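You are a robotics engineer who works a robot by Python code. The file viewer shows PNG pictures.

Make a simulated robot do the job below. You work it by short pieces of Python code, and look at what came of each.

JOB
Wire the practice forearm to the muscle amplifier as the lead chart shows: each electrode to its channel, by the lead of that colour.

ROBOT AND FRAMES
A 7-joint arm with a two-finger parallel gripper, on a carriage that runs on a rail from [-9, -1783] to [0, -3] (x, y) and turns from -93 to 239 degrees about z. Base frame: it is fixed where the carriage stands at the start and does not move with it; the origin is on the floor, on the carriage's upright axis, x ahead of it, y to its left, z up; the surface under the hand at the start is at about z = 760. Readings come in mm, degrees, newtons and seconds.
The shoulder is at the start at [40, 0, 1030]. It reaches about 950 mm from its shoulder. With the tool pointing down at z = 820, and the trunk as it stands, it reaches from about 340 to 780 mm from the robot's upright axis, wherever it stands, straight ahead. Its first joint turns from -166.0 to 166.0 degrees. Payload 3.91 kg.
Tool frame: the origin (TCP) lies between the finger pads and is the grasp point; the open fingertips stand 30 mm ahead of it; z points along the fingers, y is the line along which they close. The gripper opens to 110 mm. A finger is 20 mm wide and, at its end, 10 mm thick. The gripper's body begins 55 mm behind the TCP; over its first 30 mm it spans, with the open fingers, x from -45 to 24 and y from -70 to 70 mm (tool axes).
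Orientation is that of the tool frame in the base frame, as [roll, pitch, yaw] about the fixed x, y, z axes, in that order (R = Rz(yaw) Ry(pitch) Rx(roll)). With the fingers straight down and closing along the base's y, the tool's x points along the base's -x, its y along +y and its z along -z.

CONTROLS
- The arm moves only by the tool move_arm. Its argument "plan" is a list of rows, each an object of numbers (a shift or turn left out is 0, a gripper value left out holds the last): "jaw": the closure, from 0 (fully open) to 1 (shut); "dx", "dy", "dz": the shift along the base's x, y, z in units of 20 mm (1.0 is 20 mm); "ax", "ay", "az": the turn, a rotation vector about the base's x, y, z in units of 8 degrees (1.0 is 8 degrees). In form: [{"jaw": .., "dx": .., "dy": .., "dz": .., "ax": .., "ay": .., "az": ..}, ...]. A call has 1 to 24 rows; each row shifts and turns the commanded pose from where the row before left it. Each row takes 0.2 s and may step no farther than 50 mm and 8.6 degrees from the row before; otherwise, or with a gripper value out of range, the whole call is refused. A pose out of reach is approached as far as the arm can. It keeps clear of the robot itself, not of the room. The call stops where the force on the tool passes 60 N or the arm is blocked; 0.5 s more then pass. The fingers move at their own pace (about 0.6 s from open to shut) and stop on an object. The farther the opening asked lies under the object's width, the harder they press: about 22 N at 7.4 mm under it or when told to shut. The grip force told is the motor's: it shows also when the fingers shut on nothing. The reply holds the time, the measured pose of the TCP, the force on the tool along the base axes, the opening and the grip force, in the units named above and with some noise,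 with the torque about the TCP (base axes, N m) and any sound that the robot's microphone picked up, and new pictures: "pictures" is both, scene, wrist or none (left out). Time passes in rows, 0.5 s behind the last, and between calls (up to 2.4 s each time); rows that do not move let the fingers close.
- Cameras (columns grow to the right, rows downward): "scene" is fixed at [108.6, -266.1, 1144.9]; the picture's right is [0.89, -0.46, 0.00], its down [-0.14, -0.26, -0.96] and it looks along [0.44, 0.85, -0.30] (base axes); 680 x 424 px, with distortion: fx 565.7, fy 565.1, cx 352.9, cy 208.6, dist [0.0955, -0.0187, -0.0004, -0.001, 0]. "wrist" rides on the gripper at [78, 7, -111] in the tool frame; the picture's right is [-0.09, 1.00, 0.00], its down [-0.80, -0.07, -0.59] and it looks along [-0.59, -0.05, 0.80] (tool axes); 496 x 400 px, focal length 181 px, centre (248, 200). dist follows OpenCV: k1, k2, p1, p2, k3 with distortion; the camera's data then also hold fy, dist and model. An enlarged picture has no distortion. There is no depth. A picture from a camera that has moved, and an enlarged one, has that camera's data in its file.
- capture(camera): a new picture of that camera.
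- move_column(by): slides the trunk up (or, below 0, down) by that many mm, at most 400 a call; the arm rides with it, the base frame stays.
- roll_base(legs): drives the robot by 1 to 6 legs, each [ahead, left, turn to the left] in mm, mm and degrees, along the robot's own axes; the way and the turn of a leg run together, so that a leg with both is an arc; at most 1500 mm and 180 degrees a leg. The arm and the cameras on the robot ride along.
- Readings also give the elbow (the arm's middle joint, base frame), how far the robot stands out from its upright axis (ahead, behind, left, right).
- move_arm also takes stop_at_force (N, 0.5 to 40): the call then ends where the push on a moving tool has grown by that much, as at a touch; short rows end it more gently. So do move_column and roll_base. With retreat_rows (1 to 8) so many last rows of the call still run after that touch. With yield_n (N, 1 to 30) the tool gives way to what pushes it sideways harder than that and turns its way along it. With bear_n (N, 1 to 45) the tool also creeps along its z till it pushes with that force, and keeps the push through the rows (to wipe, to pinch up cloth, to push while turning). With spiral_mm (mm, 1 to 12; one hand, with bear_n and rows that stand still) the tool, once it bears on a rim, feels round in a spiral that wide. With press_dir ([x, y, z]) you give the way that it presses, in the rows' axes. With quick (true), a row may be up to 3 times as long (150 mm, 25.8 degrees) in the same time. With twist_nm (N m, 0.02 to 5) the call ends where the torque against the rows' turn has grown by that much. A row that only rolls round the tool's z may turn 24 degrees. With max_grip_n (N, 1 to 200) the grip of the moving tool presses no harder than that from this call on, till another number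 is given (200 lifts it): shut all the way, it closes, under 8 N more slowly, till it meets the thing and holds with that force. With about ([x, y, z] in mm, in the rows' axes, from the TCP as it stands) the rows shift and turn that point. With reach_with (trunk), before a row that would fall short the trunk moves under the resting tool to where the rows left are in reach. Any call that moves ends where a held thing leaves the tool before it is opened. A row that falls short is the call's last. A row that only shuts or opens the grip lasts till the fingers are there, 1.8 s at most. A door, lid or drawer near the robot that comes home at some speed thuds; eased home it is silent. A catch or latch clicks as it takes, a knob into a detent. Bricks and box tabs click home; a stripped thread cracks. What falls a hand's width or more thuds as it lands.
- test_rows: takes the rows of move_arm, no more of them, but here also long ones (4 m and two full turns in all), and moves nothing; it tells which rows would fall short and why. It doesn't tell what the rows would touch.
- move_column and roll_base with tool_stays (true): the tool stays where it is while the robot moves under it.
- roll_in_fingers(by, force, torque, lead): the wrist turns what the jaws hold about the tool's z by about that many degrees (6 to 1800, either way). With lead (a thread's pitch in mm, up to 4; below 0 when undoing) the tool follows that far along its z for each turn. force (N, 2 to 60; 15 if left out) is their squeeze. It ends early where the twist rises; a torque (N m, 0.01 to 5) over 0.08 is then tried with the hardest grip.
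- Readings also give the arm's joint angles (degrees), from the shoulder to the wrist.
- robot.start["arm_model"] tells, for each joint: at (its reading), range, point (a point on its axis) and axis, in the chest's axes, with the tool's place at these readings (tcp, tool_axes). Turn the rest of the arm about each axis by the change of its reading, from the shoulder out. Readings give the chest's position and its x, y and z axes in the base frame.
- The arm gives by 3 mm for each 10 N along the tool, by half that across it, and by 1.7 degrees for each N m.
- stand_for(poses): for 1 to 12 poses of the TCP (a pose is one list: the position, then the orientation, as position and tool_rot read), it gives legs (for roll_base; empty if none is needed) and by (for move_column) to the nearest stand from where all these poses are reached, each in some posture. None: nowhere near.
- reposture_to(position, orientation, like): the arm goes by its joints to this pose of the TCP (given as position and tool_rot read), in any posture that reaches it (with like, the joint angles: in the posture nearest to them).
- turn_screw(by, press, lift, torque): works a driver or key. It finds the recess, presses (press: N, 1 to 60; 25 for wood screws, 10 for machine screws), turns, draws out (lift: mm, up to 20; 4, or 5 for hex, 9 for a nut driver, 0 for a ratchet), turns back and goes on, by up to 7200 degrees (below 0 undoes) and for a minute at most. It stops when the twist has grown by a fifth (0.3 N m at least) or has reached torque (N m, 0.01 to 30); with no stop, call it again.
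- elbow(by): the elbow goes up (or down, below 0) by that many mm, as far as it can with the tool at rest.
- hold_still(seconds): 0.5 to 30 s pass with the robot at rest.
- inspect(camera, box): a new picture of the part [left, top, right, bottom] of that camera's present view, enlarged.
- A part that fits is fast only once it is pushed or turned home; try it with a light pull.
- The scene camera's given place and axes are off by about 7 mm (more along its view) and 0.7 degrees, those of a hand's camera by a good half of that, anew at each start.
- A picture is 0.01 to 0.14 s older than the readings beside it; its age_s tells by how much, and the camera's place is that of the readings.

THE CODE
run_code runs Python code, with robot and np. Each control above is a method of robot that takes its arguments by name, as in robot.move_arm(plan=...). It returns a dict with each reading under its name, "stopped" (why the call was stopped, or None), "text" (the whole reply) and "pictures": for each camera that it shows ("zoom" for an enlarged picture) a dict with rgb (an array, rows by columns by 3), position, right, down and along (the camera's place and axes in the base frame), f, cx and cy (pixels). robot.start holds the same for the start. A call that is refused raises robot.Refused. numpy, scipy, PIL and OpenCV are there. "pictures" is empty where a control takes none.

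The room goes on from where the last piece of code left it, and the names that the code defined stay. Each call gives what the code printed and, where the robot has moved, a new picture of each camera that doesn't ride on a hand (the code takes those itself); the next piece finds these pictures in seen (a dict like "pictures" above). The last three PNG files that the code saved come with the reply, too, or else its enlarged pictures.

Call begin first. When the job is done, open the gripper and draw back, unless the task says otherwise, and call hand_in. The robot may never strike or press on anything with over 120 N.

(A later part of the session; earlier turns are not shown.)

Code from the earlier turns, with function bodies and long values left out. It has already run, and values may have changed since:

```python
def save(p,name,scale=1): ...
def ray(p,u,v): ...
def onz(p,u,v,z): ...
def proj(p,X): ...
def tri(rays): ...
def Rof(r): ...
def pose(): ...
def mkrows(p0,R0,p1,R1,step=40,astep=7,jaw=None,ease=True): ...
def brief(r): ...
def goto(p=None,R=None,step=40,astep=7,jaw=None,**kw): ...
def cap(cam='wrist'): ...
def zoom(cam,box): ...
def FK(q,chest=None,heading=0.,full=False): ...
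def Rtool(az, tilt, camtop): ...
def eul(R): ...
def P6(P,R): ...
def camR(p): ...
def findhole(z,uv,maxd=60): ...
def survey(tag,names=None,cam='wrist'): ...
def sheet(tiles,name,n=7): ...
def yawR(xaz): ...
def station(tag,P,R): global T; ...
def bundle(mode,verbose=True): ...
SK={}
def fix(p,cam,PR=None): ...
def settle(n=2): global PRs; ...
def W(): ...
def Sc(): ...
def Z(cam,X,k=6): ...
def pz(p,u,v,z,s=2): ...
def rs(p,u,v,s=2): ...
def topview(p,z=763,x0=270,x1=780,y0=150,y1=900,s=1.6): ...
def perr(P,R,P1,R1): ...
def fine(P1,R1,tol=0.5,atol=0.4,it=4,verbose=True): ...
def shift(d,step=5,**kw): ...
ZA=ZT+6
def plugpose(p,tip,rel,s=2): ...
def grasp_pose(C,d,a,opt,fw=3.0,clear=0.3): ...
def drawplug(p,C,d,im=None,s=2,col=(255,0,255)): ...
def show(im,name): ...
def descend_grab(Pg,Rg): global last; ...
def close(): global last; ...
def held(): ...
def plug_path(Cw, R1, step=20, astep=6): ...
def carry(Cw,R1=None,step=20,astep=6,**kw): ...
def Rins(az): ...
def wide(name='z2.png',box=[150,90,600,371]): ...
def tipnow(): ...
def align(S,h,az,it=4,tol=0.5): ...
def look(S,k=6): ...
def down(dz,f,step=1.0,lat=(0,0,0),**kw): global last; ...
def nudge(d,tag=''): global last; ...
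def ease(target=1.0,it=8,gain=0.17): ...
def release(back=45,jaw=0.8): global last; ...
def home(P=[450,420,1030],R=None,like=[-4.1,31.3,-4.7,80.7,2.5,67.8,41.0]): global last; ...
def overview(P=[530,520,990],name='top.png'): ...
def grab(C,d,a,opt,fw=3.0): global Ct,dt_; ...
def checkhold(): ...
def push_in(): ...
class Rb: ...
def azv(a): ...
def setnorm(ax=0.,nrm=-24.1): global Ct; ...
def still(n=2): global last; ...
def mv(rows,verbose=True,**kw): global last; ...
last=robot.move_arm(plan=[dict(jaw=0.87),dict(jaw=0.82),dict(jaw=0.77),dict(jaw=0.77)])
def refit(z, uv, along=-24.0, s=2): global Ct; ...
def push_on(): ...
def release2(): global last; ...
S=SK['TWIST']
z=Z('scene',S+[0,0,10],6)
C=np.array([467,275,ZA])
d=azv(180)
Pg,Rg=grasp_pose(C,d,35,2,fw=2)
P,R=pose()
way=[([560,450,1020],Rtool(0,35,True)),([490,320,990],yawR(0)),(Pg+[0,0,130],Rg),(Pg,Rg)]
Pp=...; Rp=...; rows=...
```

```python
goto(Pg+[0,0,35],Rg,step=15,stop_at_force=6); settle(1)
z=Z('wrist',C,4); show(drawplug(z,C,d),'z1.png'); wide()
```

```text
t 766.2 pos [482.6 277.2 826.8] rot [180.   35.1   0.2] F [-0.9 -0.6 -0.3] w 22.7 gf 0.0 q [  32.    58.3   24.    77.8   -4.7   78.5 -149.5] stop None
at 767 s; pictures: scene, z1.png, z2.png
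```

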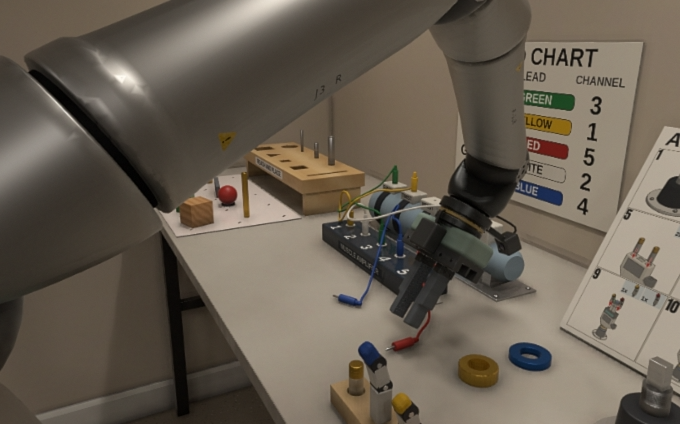

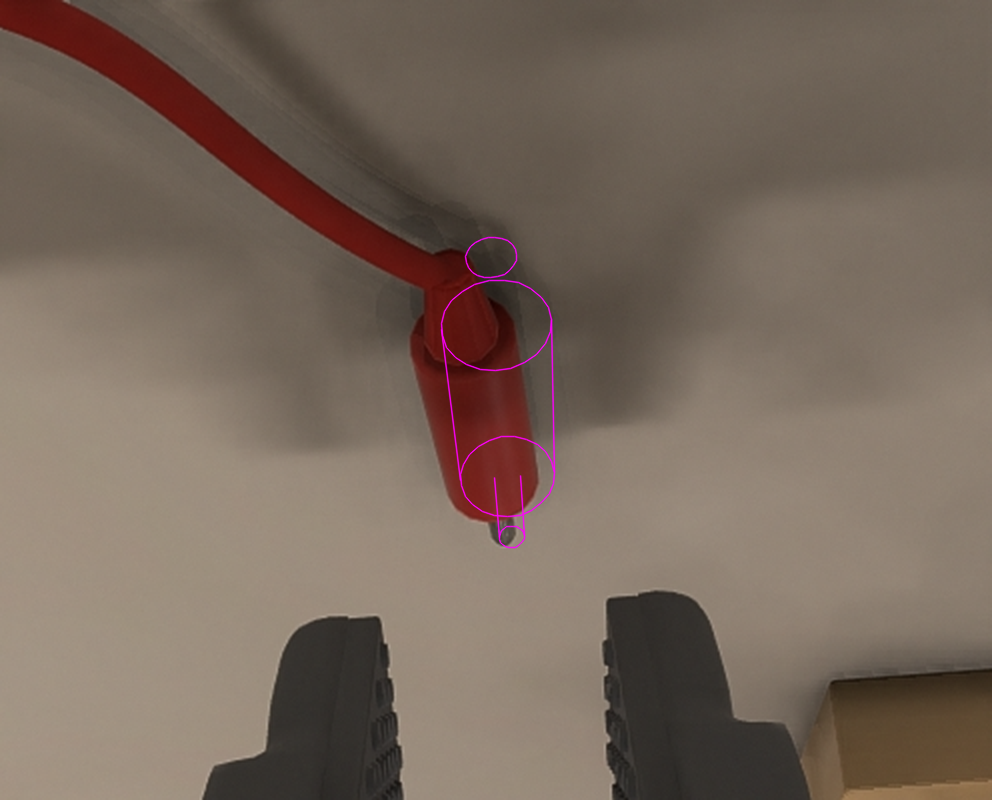

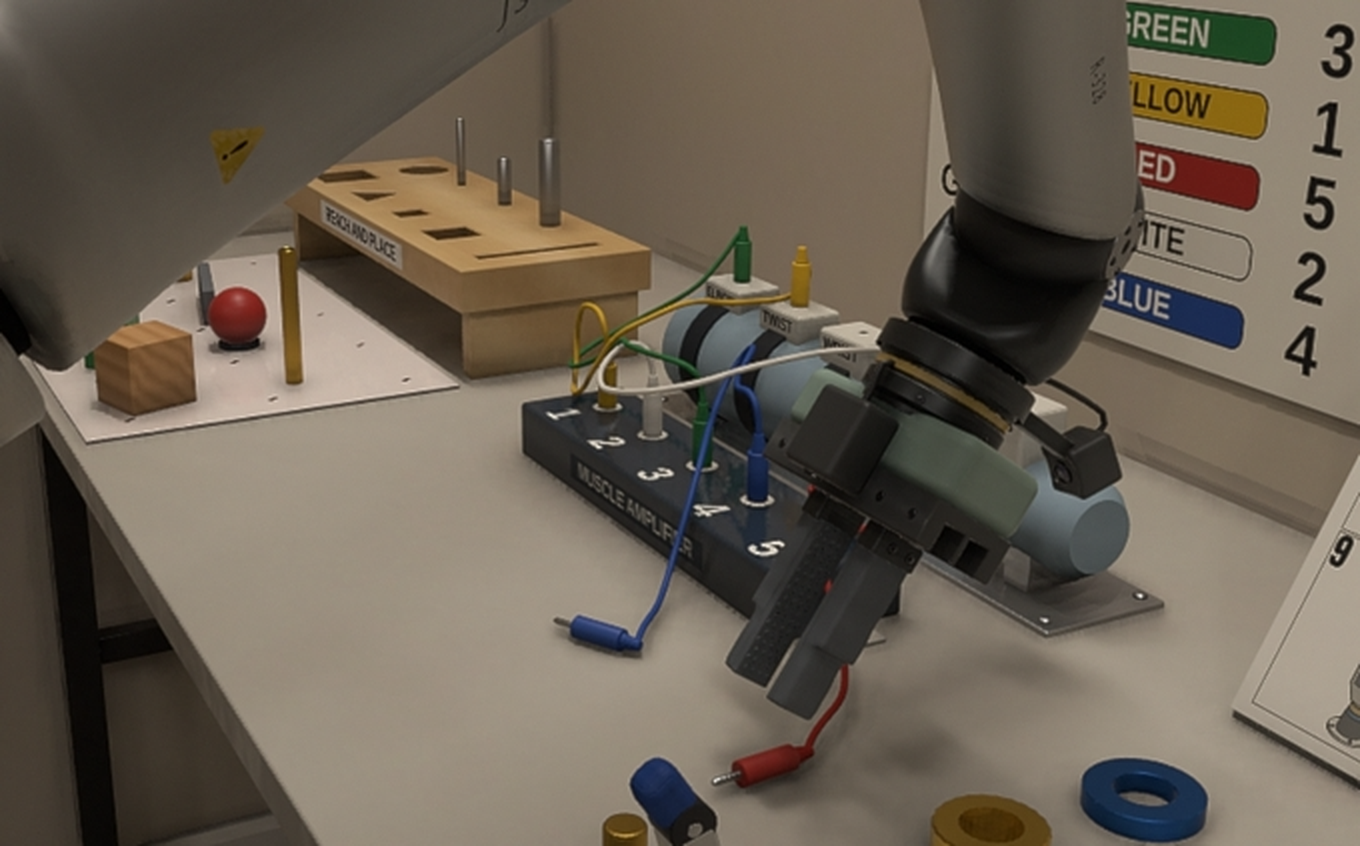

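```python
C,d=plugpose(z,(504,539),(449,270)); print(C,d,np.degrees(np.arctan2(d[1],d[0])))
grab(C,d,35,2,fw=2.0); shift([0,0,25],step=5,stop_at_force=5); za,zs=checkhold()
```

```text
len 51.342345085475266
[466.08 277.85 766.2 ] [-1.   -0.07  0.  ] -176.24372100143674
t 767.3 pos [481.6 277.3 818.9] rot [-180.    35.     3.6] F [-0.6 -1.1 -1.1] w 22.7 gf 0.1 q [  31.2   59.3   24.1   77.1   -6.4   79.1 -151.5] stop None
t 768.6 pos [479.3 279.5 797.1] rot [179.9  35.    3.9] F [ 0.6 -0.2 -0.3] w 22.7 gf 0.0 q [  30.7   61.4   23.8   76.5   -7.2   77.6 -151.8] stop None
touch [-0.25 -0.24  0.39] stopped in row 11: the force on the tool changed by as much as was asked; the commanded pose now lies on the row's line, as far along as the tool got
rest [-0.35 -0.14  0.39] [0.19, -0.29, 0.03] [-0.08 -0.01  0.31]
t 774.0 pos [481.  278.6 791.2] rot [-179.9   35.     3.5] F [ 0.3 -0.3 -1.1] w 10.8 gf 19.8 q [  30.8   62.3   23.6   76.    -7.2   77.2 -151.7] stop None
plug in hand [ 2.1  -0.11 29.05]
[-0.82  0.    0.57]
t 776.0 pos [481.7 278.2 814.7] rot [-179.9   35.     3.5] F [-0.2  0.9 -0.8] w 10.9 gf 19.1 q [  31.2   59.8   24.2   76.6   -6.7   79.  -151.3] stop None
at 777 s; pictures: scene, z1.png, z2.png
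```

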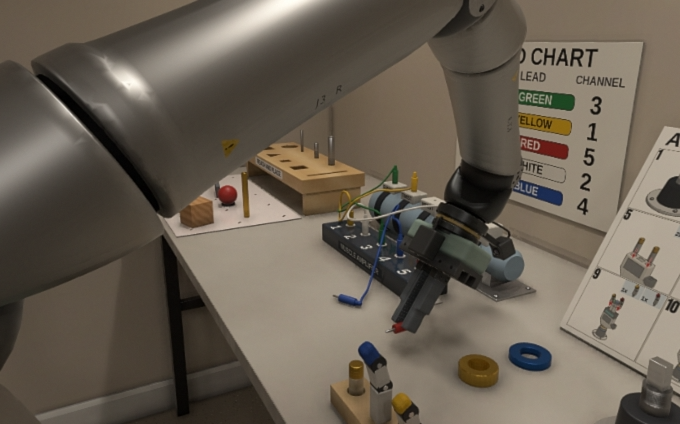

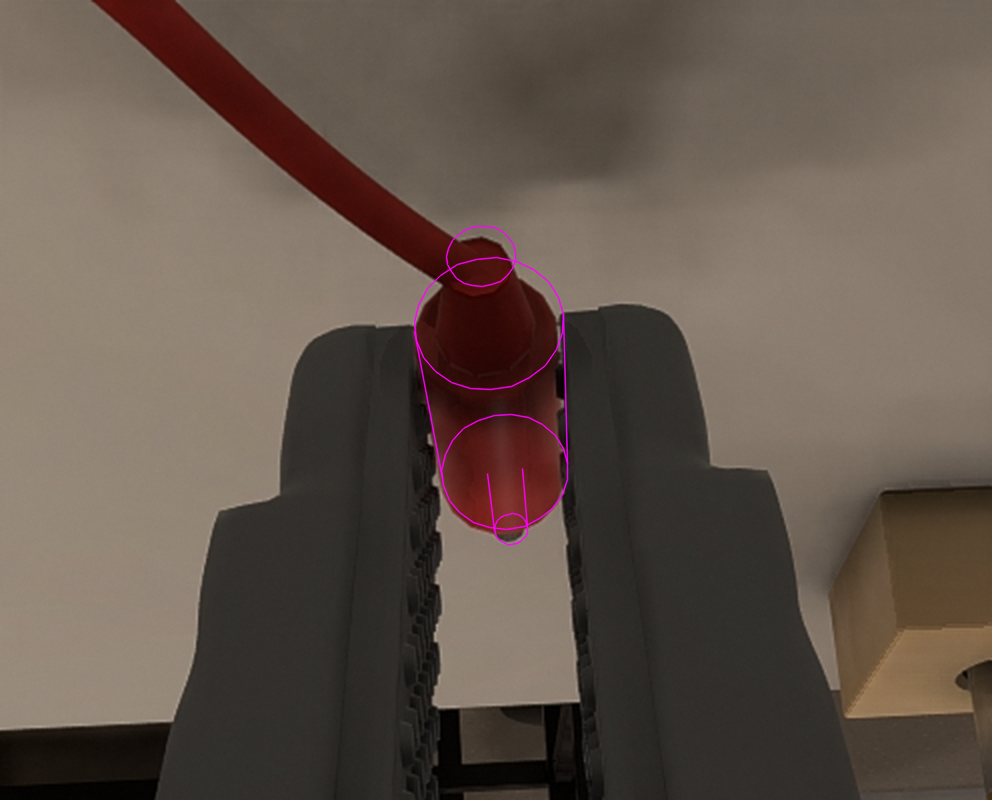

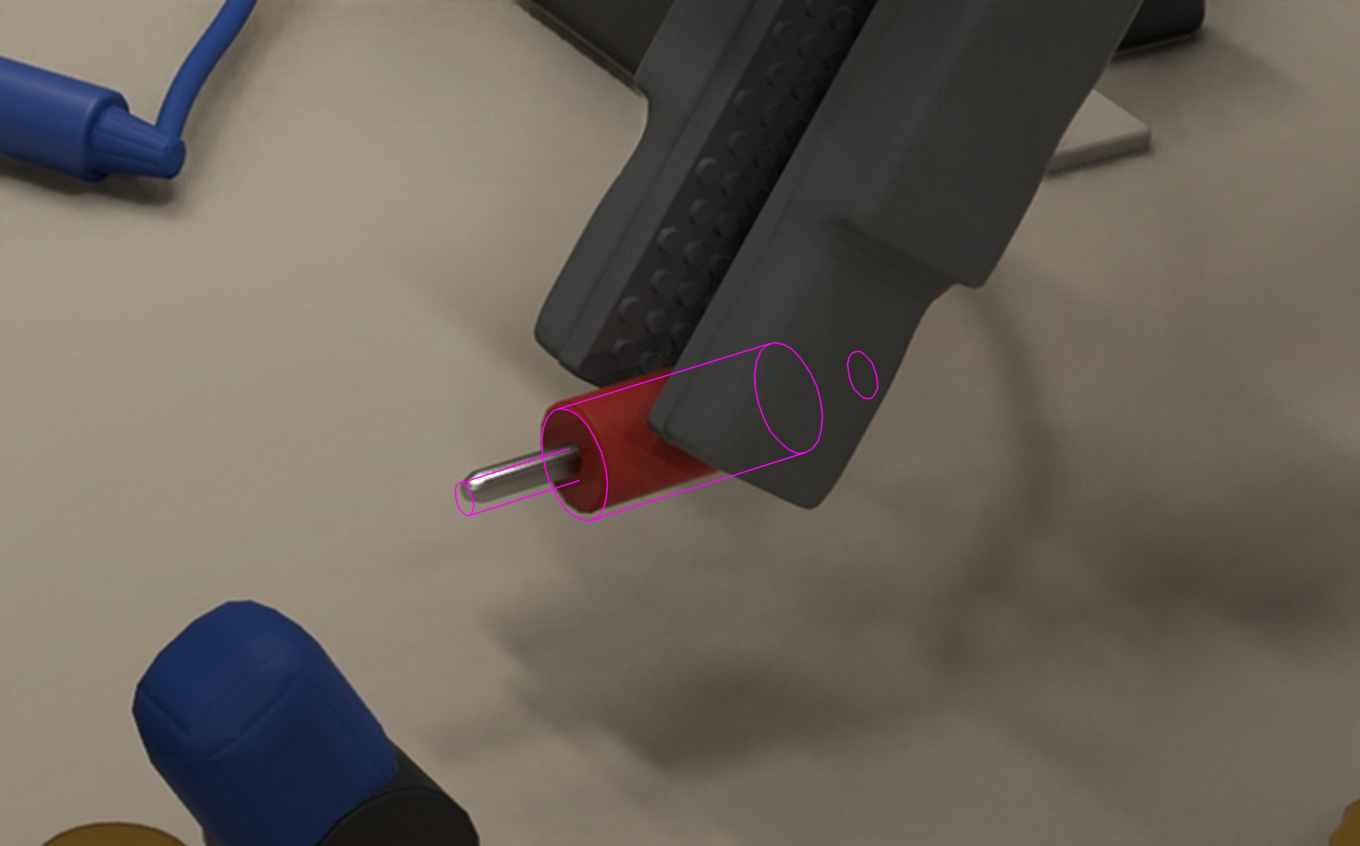

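```python
refit(za,(480,266)); S=SK['WRIST']
carry([470,290,900],Rtool(183,20,False),step=12,stop_at_force=5)
carry([490,340,980],Rtool(0,12,True),step=12,stop_at_force=5); settle(1); wide('z1.png')
carry([540,420,1010],Rtool(0,40,True),step=12,stop_at_force=5)
carry([590,500,1010],Rins(8),step=12,stop_at_force=5); settle(1); wide('z2.png'); save(W(),'wa.png',2); print(held(),last['mean force'])
```

```text
refit [ 2.1   0.   29.05] -> [ 1.61 -0.11 28.31] axial 14.916114286999559
t 781.4 pos [478.9 289.9 927.1] rot [179.8  20.    3.2] F [ 0.6  0.5 -0.4] w 10.9 gf 19.4 q [  31.3   41.9   26.1   86.7   -7.9   72.6 -147. ] stop None
t 785.7 pos [ 482.2  341.  1007.1] rot [180.  -11.9   0.1] F [ 0.2  0.3 -0.5] w 10.9 gf 19.8 q [  20.4   25.2   21.6   97.4  -21.5   51.5 -127.8] stop None
t 790.4 pos [ 520.2  420.2 1029.8] rot [-179.8  -40.2    0. ] F [-0.1  0.3  0.2] w 10.9 gf 19.6 q [ -0.8  27.7   7.5  95.3 -53.9  40.8 -94.9] stop None
t 794.3 pos [ 565.5  496.3 1025.7] rot [-179.6  -54.8    7.4] F [-0.2  0.9  0.1] w 10.9 gf 19.7 q [ -9.7  37.1  -0.8  86.4 -74.4  34.7 -80.2] stop None
(array([ 589.12,  499.61, 1010.7 ]), array([-0.,  0., -1.])) [-0.31, -0.09, 0.09]
at 795 s; pictures: scene, z1.png, z2.png, wa.png
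```

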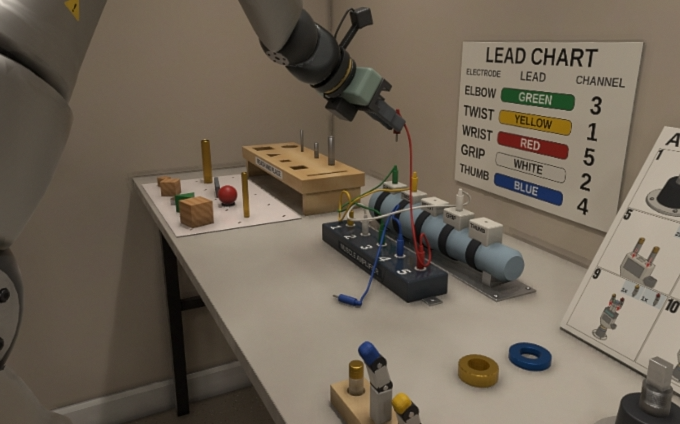

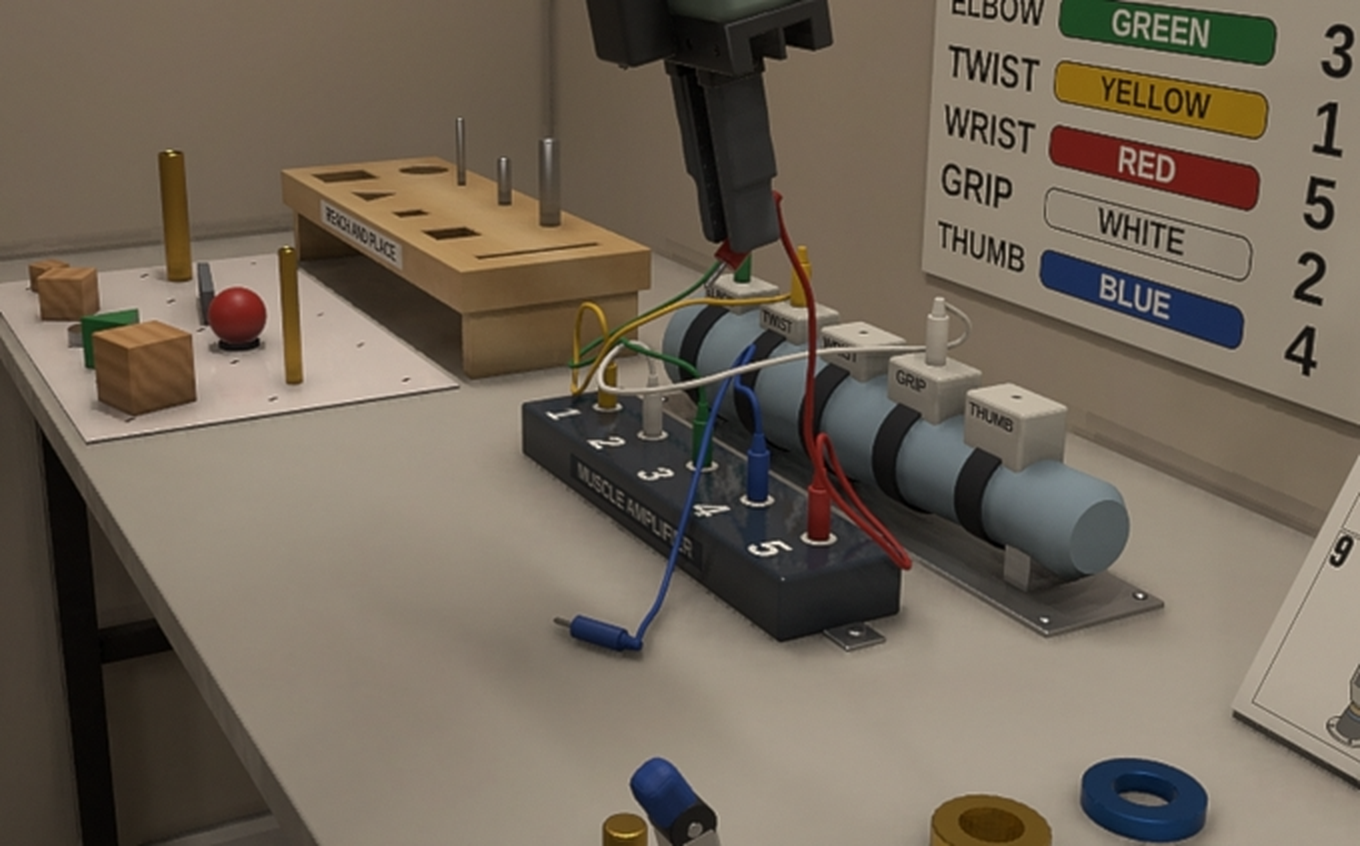

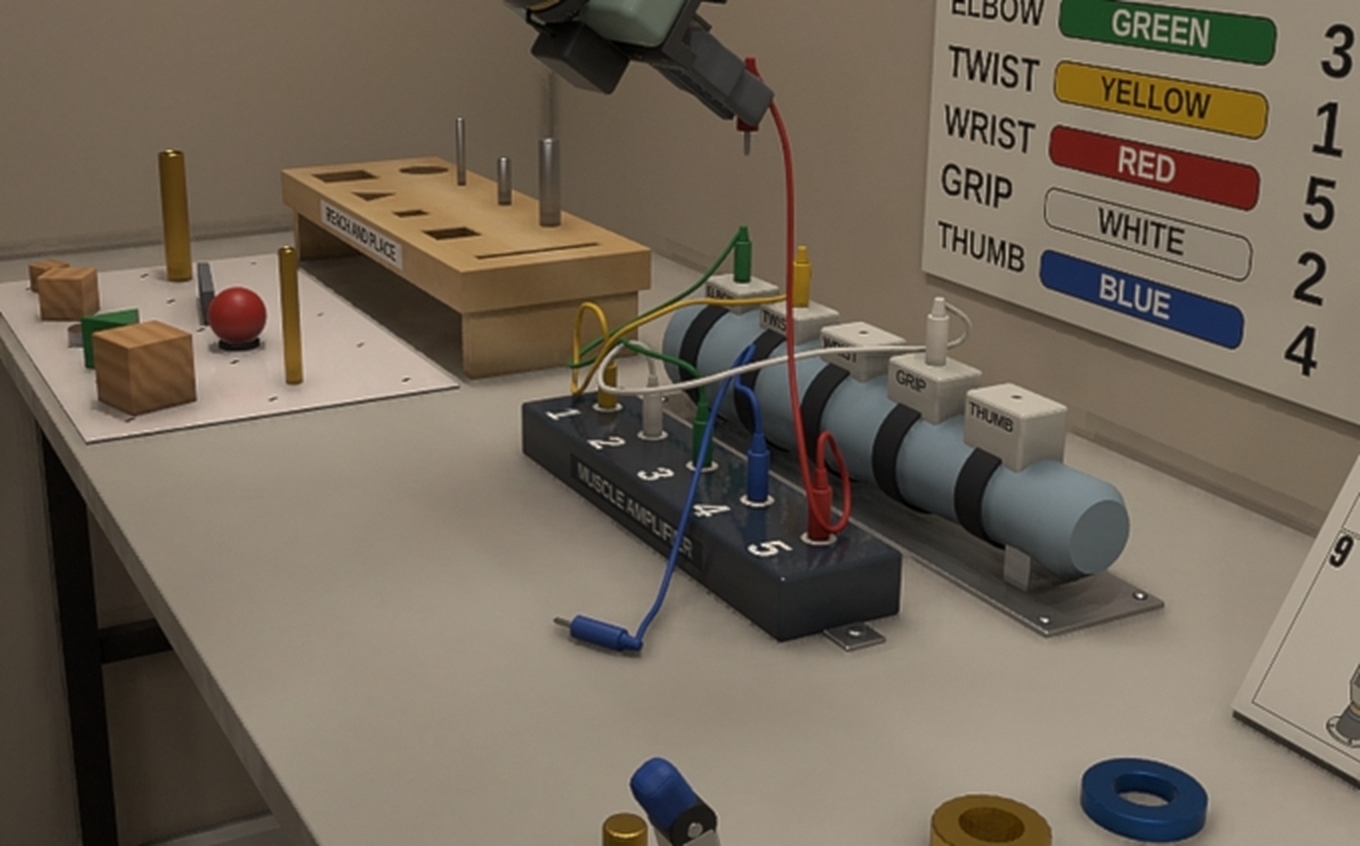

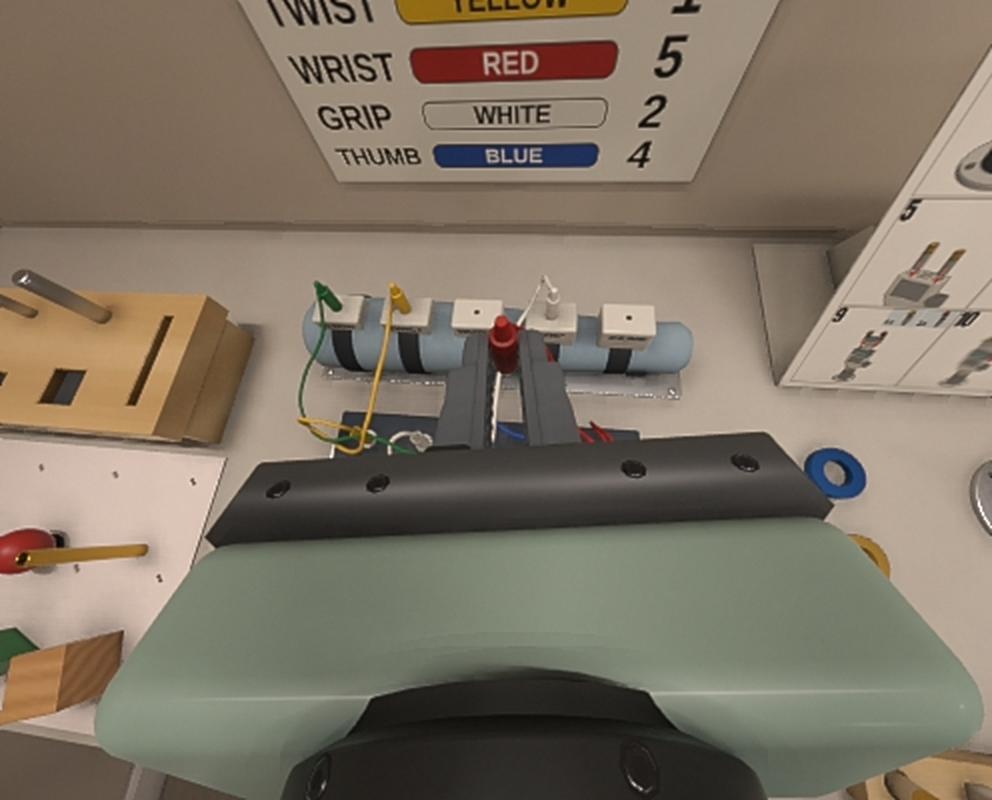

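```python
carry([670,540,985],Rins(10),step=8,stop_at_force=3); settle(1); wide('z1.png')
carry(S+[0,0,85],Rins(10),step=6,stop_at_force=3); settle(1); wide('z2.png'); save(W(),'wa.png',2); print(held(),last['mean force'])
```

```text
t 798.9 pos [ 648.2  534.9 1001.2] rot [179.6 -54.9  10.3] F [-0.9  0.4 -0.9] w 10.9 gf 20.3 q [ -3.5  51.    3.6  64.8 -67.8  34.4 -95.3] stop None
t 802.0 pos [679.3 538.4 956.8] rot [-179.7  -55.3    9.7] F [0.1 0.  0.1] w 10.9 gf 19.8 q [ -2.4  58.3   2.8  57.9 -68.3  32.3 -95.2] stop None
(array([702.9 , 542.63, 942.01]), array([ 0.,  0., -1.])) [0.02, -0.2, -0.39]
at 803 s; pictures: scene, z1.png, z2.png, wa.png
```

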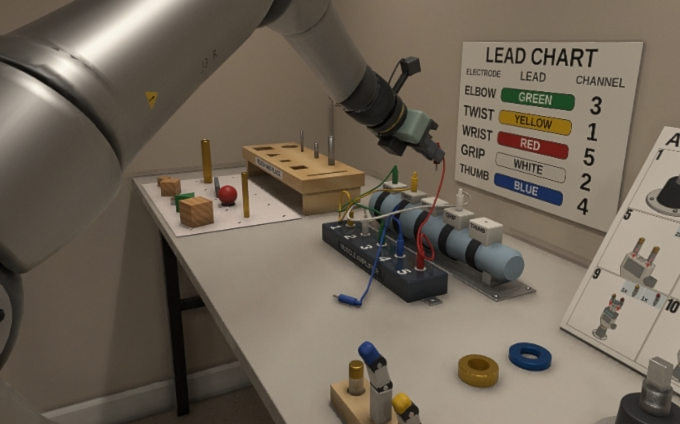

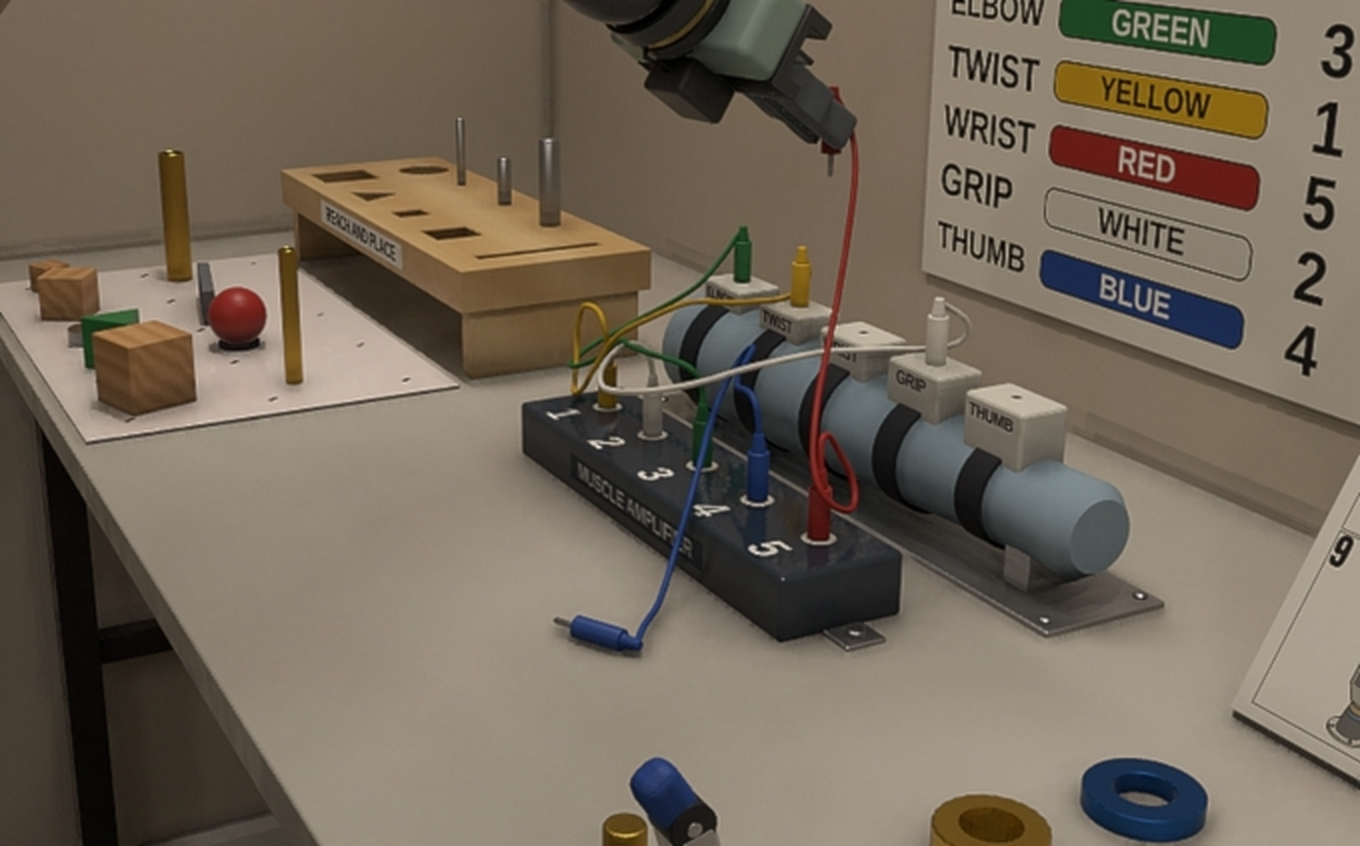

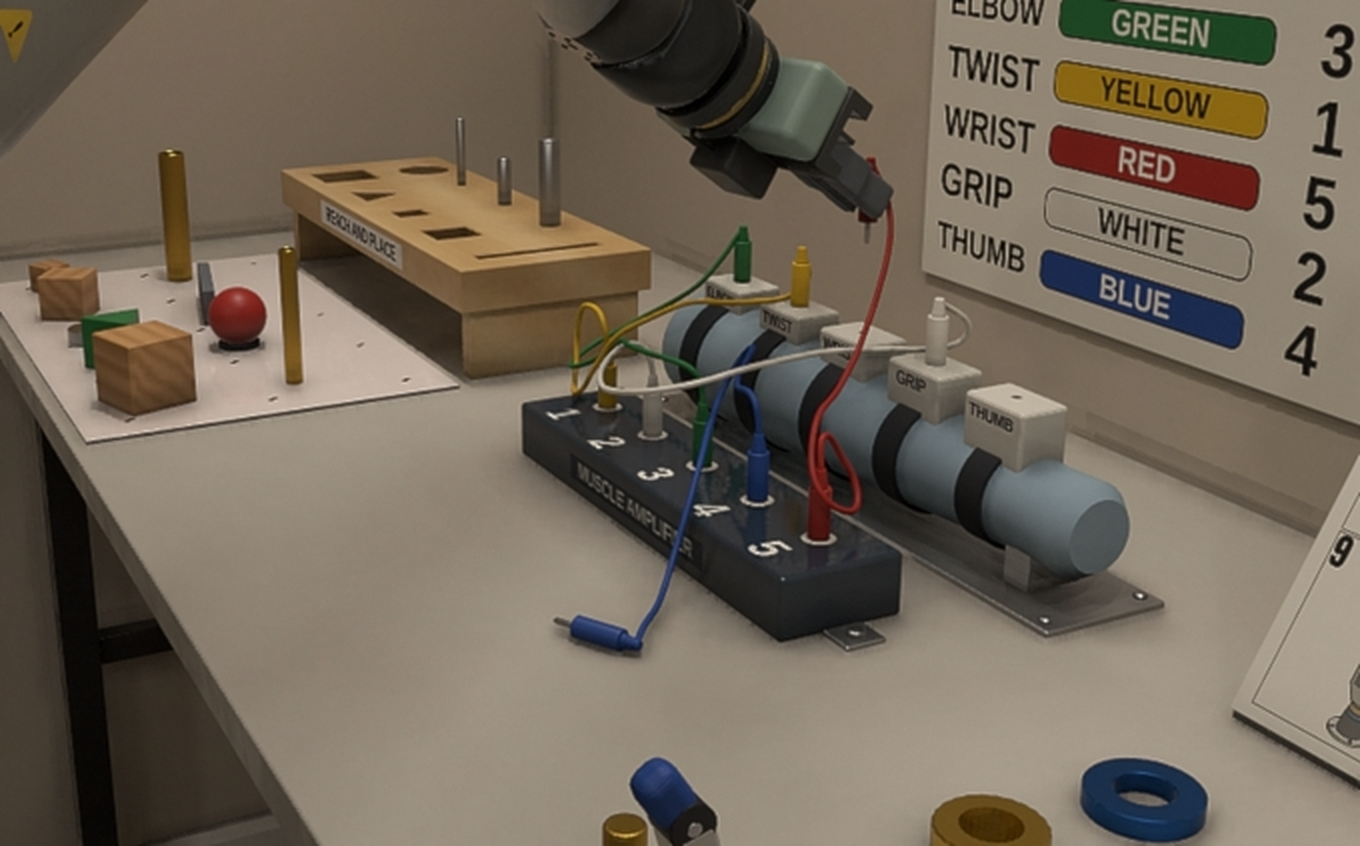

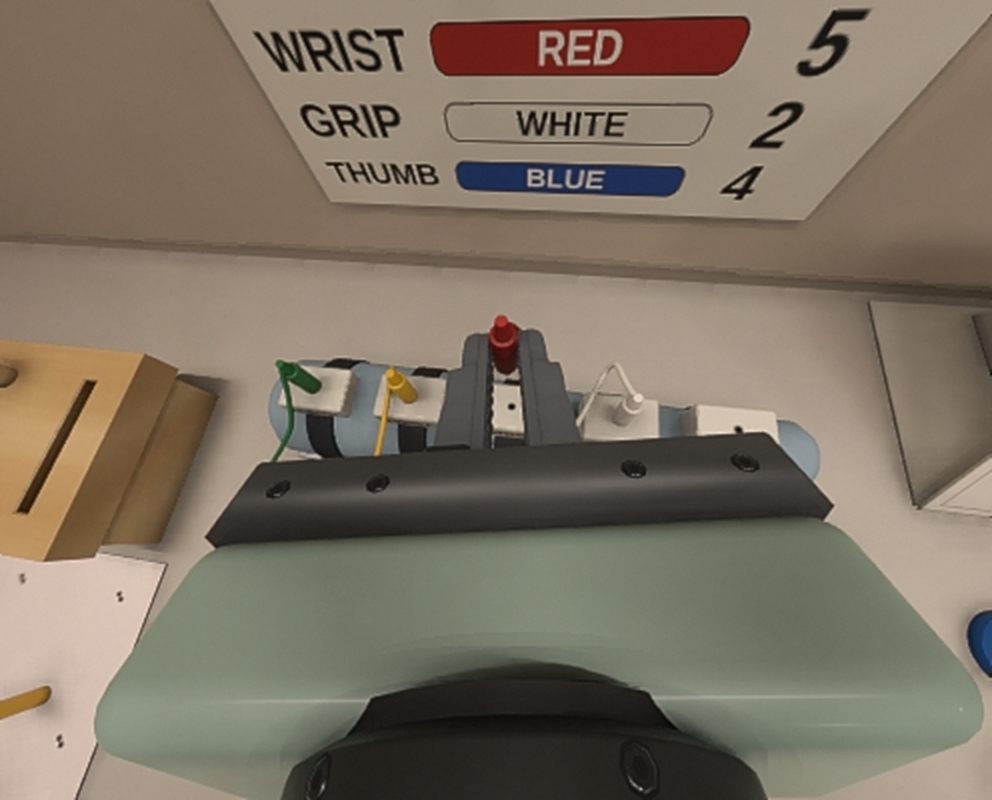

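```python
carry(S+[0,0,42],Rins(10),step=4,stop_at_force=3); align(S,5,10,it=2); look(S)
```

```text
t 805.2 pos [678.3 541.8 914.7] rot [179.4 -55.   10.5] F [-0.3 -0.2 -0.4] w 10.9 gf 19.6 q [ -3.8  62.    0.3  57.3 -70.2  30.5 -91. ] stop None
align 2 err [0.68 1.17 0.63] lean 0.23 F [ 0.27  0.15 -0.64] q [ -4.1  62.4  -1.1  58.2 -71.5  29.1 -88.3]
at 808 s; pictures: scene, z1.png, z2.png
```

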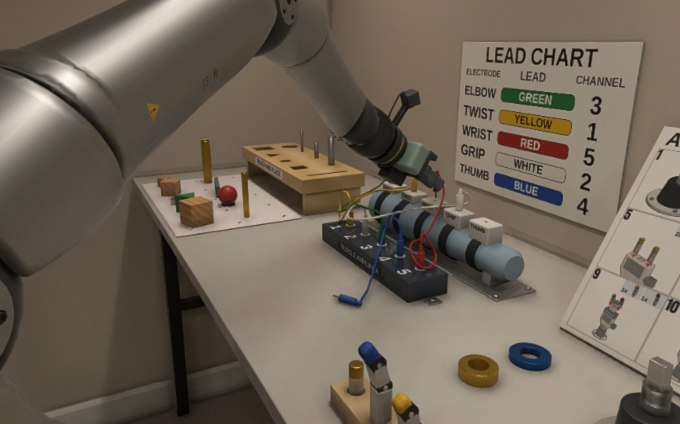

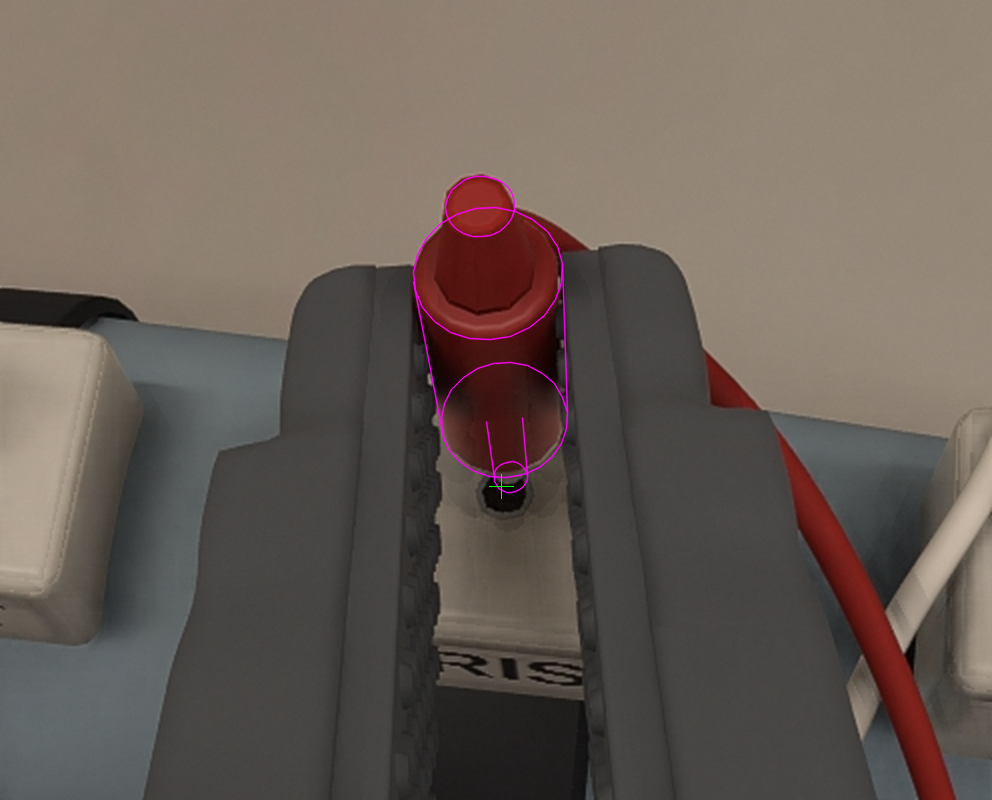

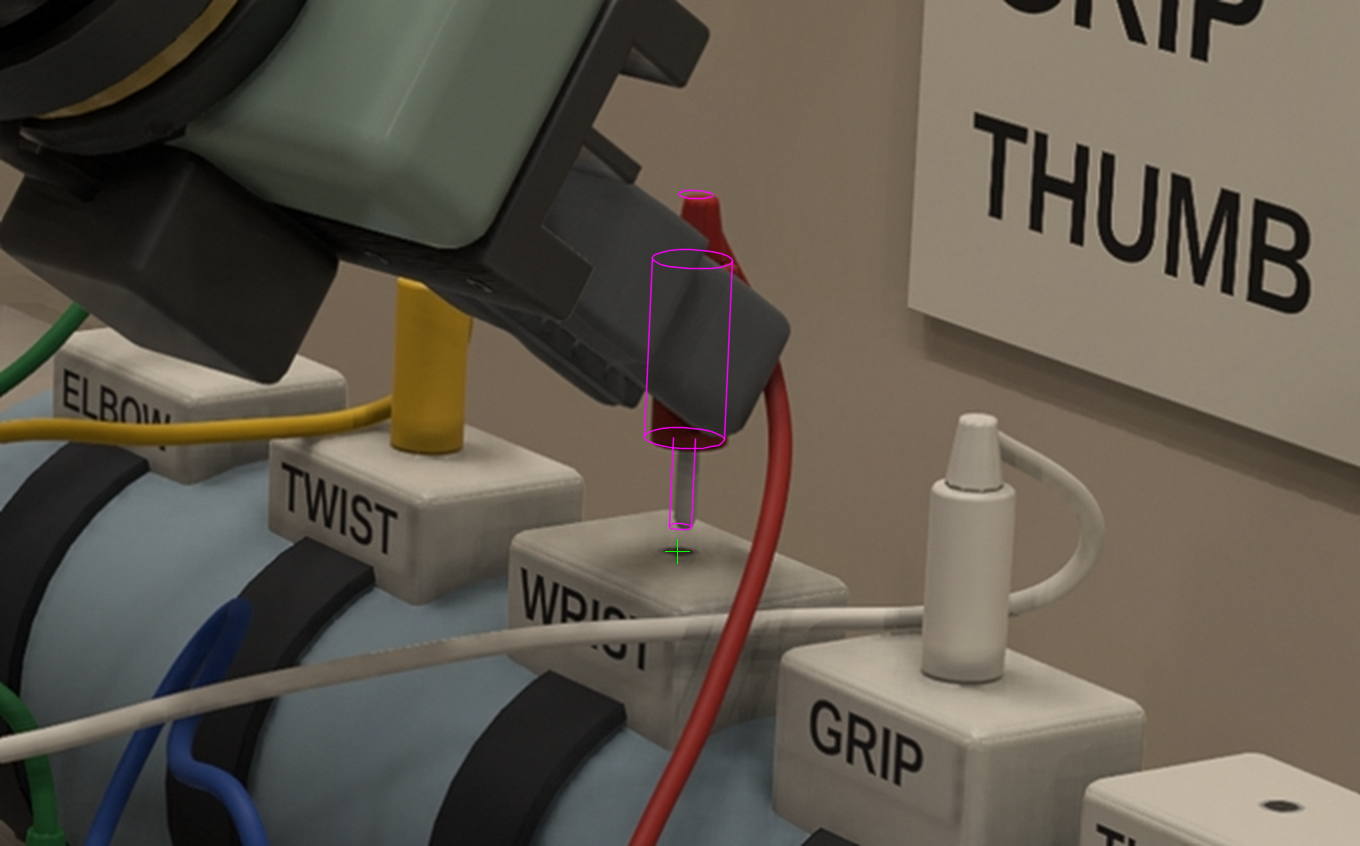

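```python
nudge([-0.8,0.35,-0.8]); down(7.5,4); look(S)
```

```text
tip-S [-0.58  0.73  4.47] F [-0.61 -0.04 -0.16]
down: tip-S [-0.34 -0.26 -0.93] F [-1.7 -2.1  1.5] [-1.29 -1.71  1.44] T [-0.09, 0.0, -0.08] w 10.9 stop  []
at 812 s; pictures: scene, z1.png, z2.png
```

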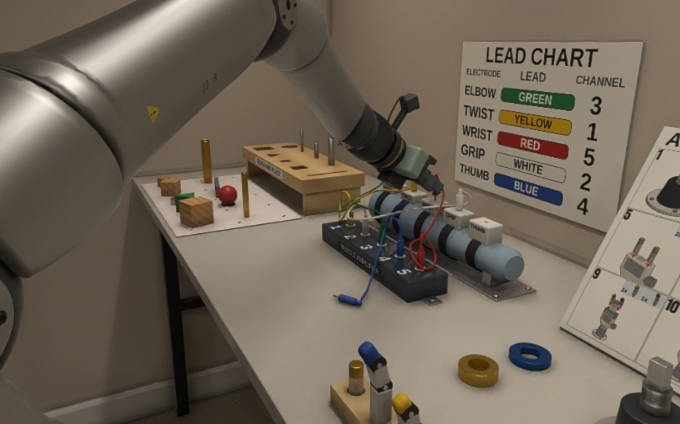

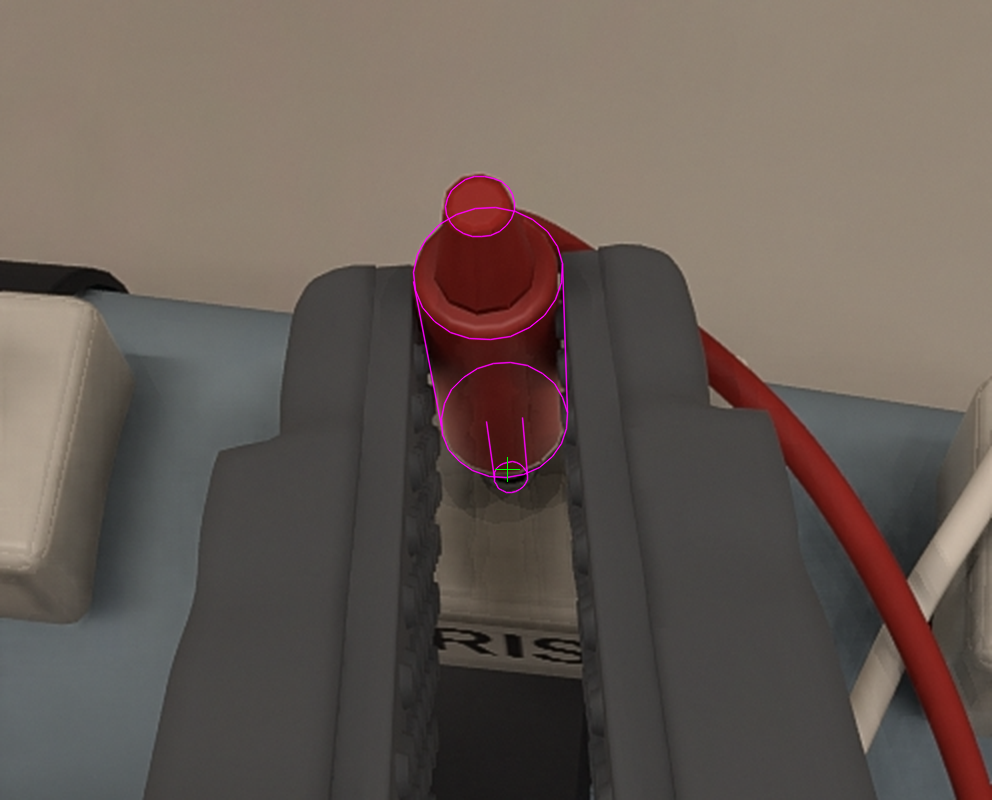

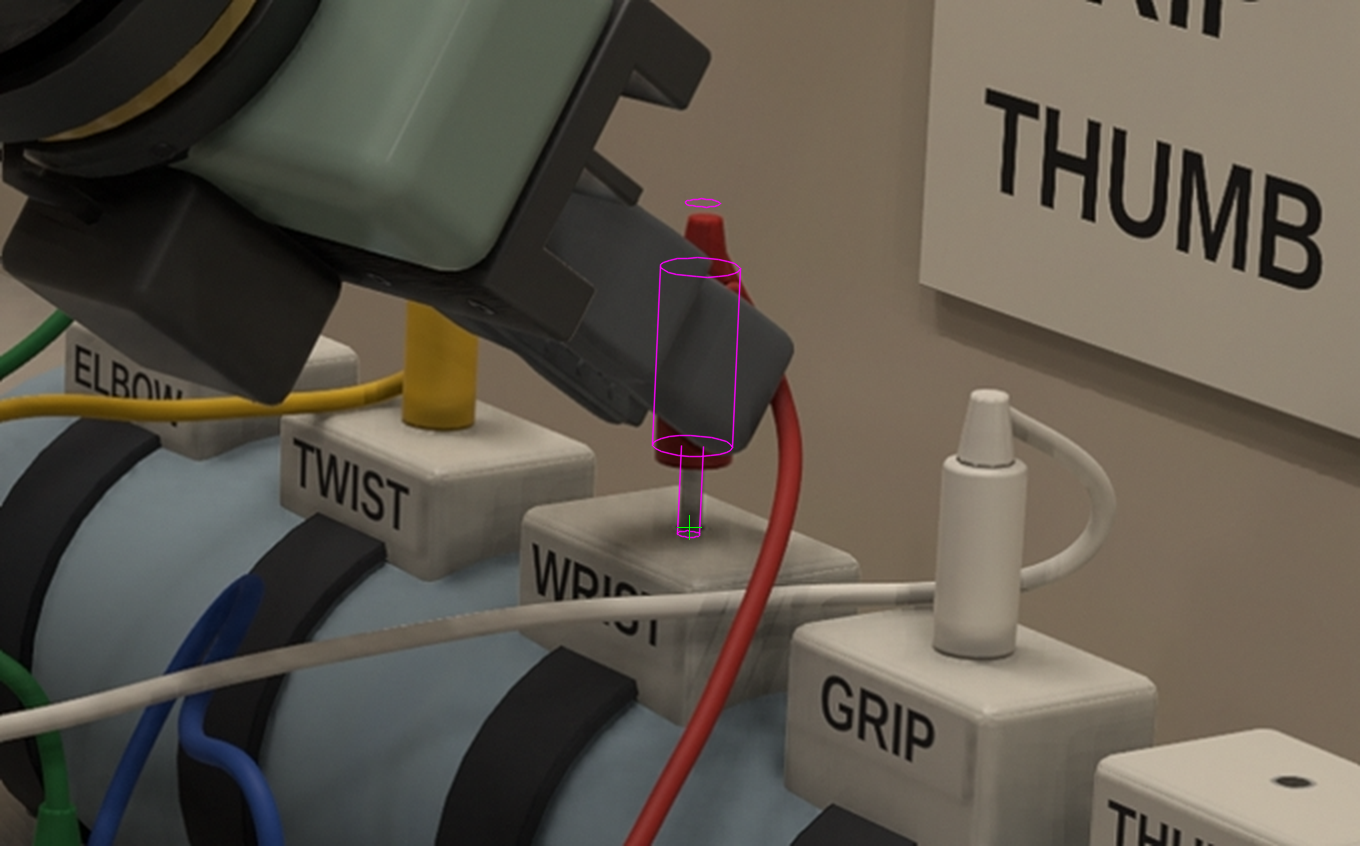

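```python
push_on(); look(S)
```

```text
down: tip-S [ 0.32 -1.67 -4.33] F [-0.7 -1.3  1.7] [-0.27 -0.75  2.62] T [-0.06, -0.07, -0.02] w 10.9 stop  []
down: tip-S [-0.59  0.45 -6.8 ] F [0.3 1.2 3.4] [-0.05 -0.02  3.67] T [0.04, -0.09, -0.02] w 10.9 stop  []
down: tip-S [-1.    0.13 -8.6 ] F [-2.3  1.   6.1] [-1.64  0.22  6.88] T [0.02, -0.05, 0.0] w 10.9 stop  []
down: tip-S [  1.02  -1.06 -11.86] F [-2.2 -2.5  9.7] [-2.04 -1.69  7.57] T [-0.02, -0.11, -0.05] w 10.9 stop  []
down: tip-S [ -0.26  -0.05 -13.27] F [-0.2 -0.1 10.2] [-0.98 -0.28  9.88] T [0.02, -0.18, 0.0] w 10.9 stop  ['heard: snap']
down: tip-S [ -0.23  -0.19 -13.34] F [-1.2 -1.3 14.4] [-0.97 -1.12 14.33] T [0.0, -0.24, 0.0] w 10.9 stop  []
at 821 s; pictures: scene, z1.png, z2.png
```

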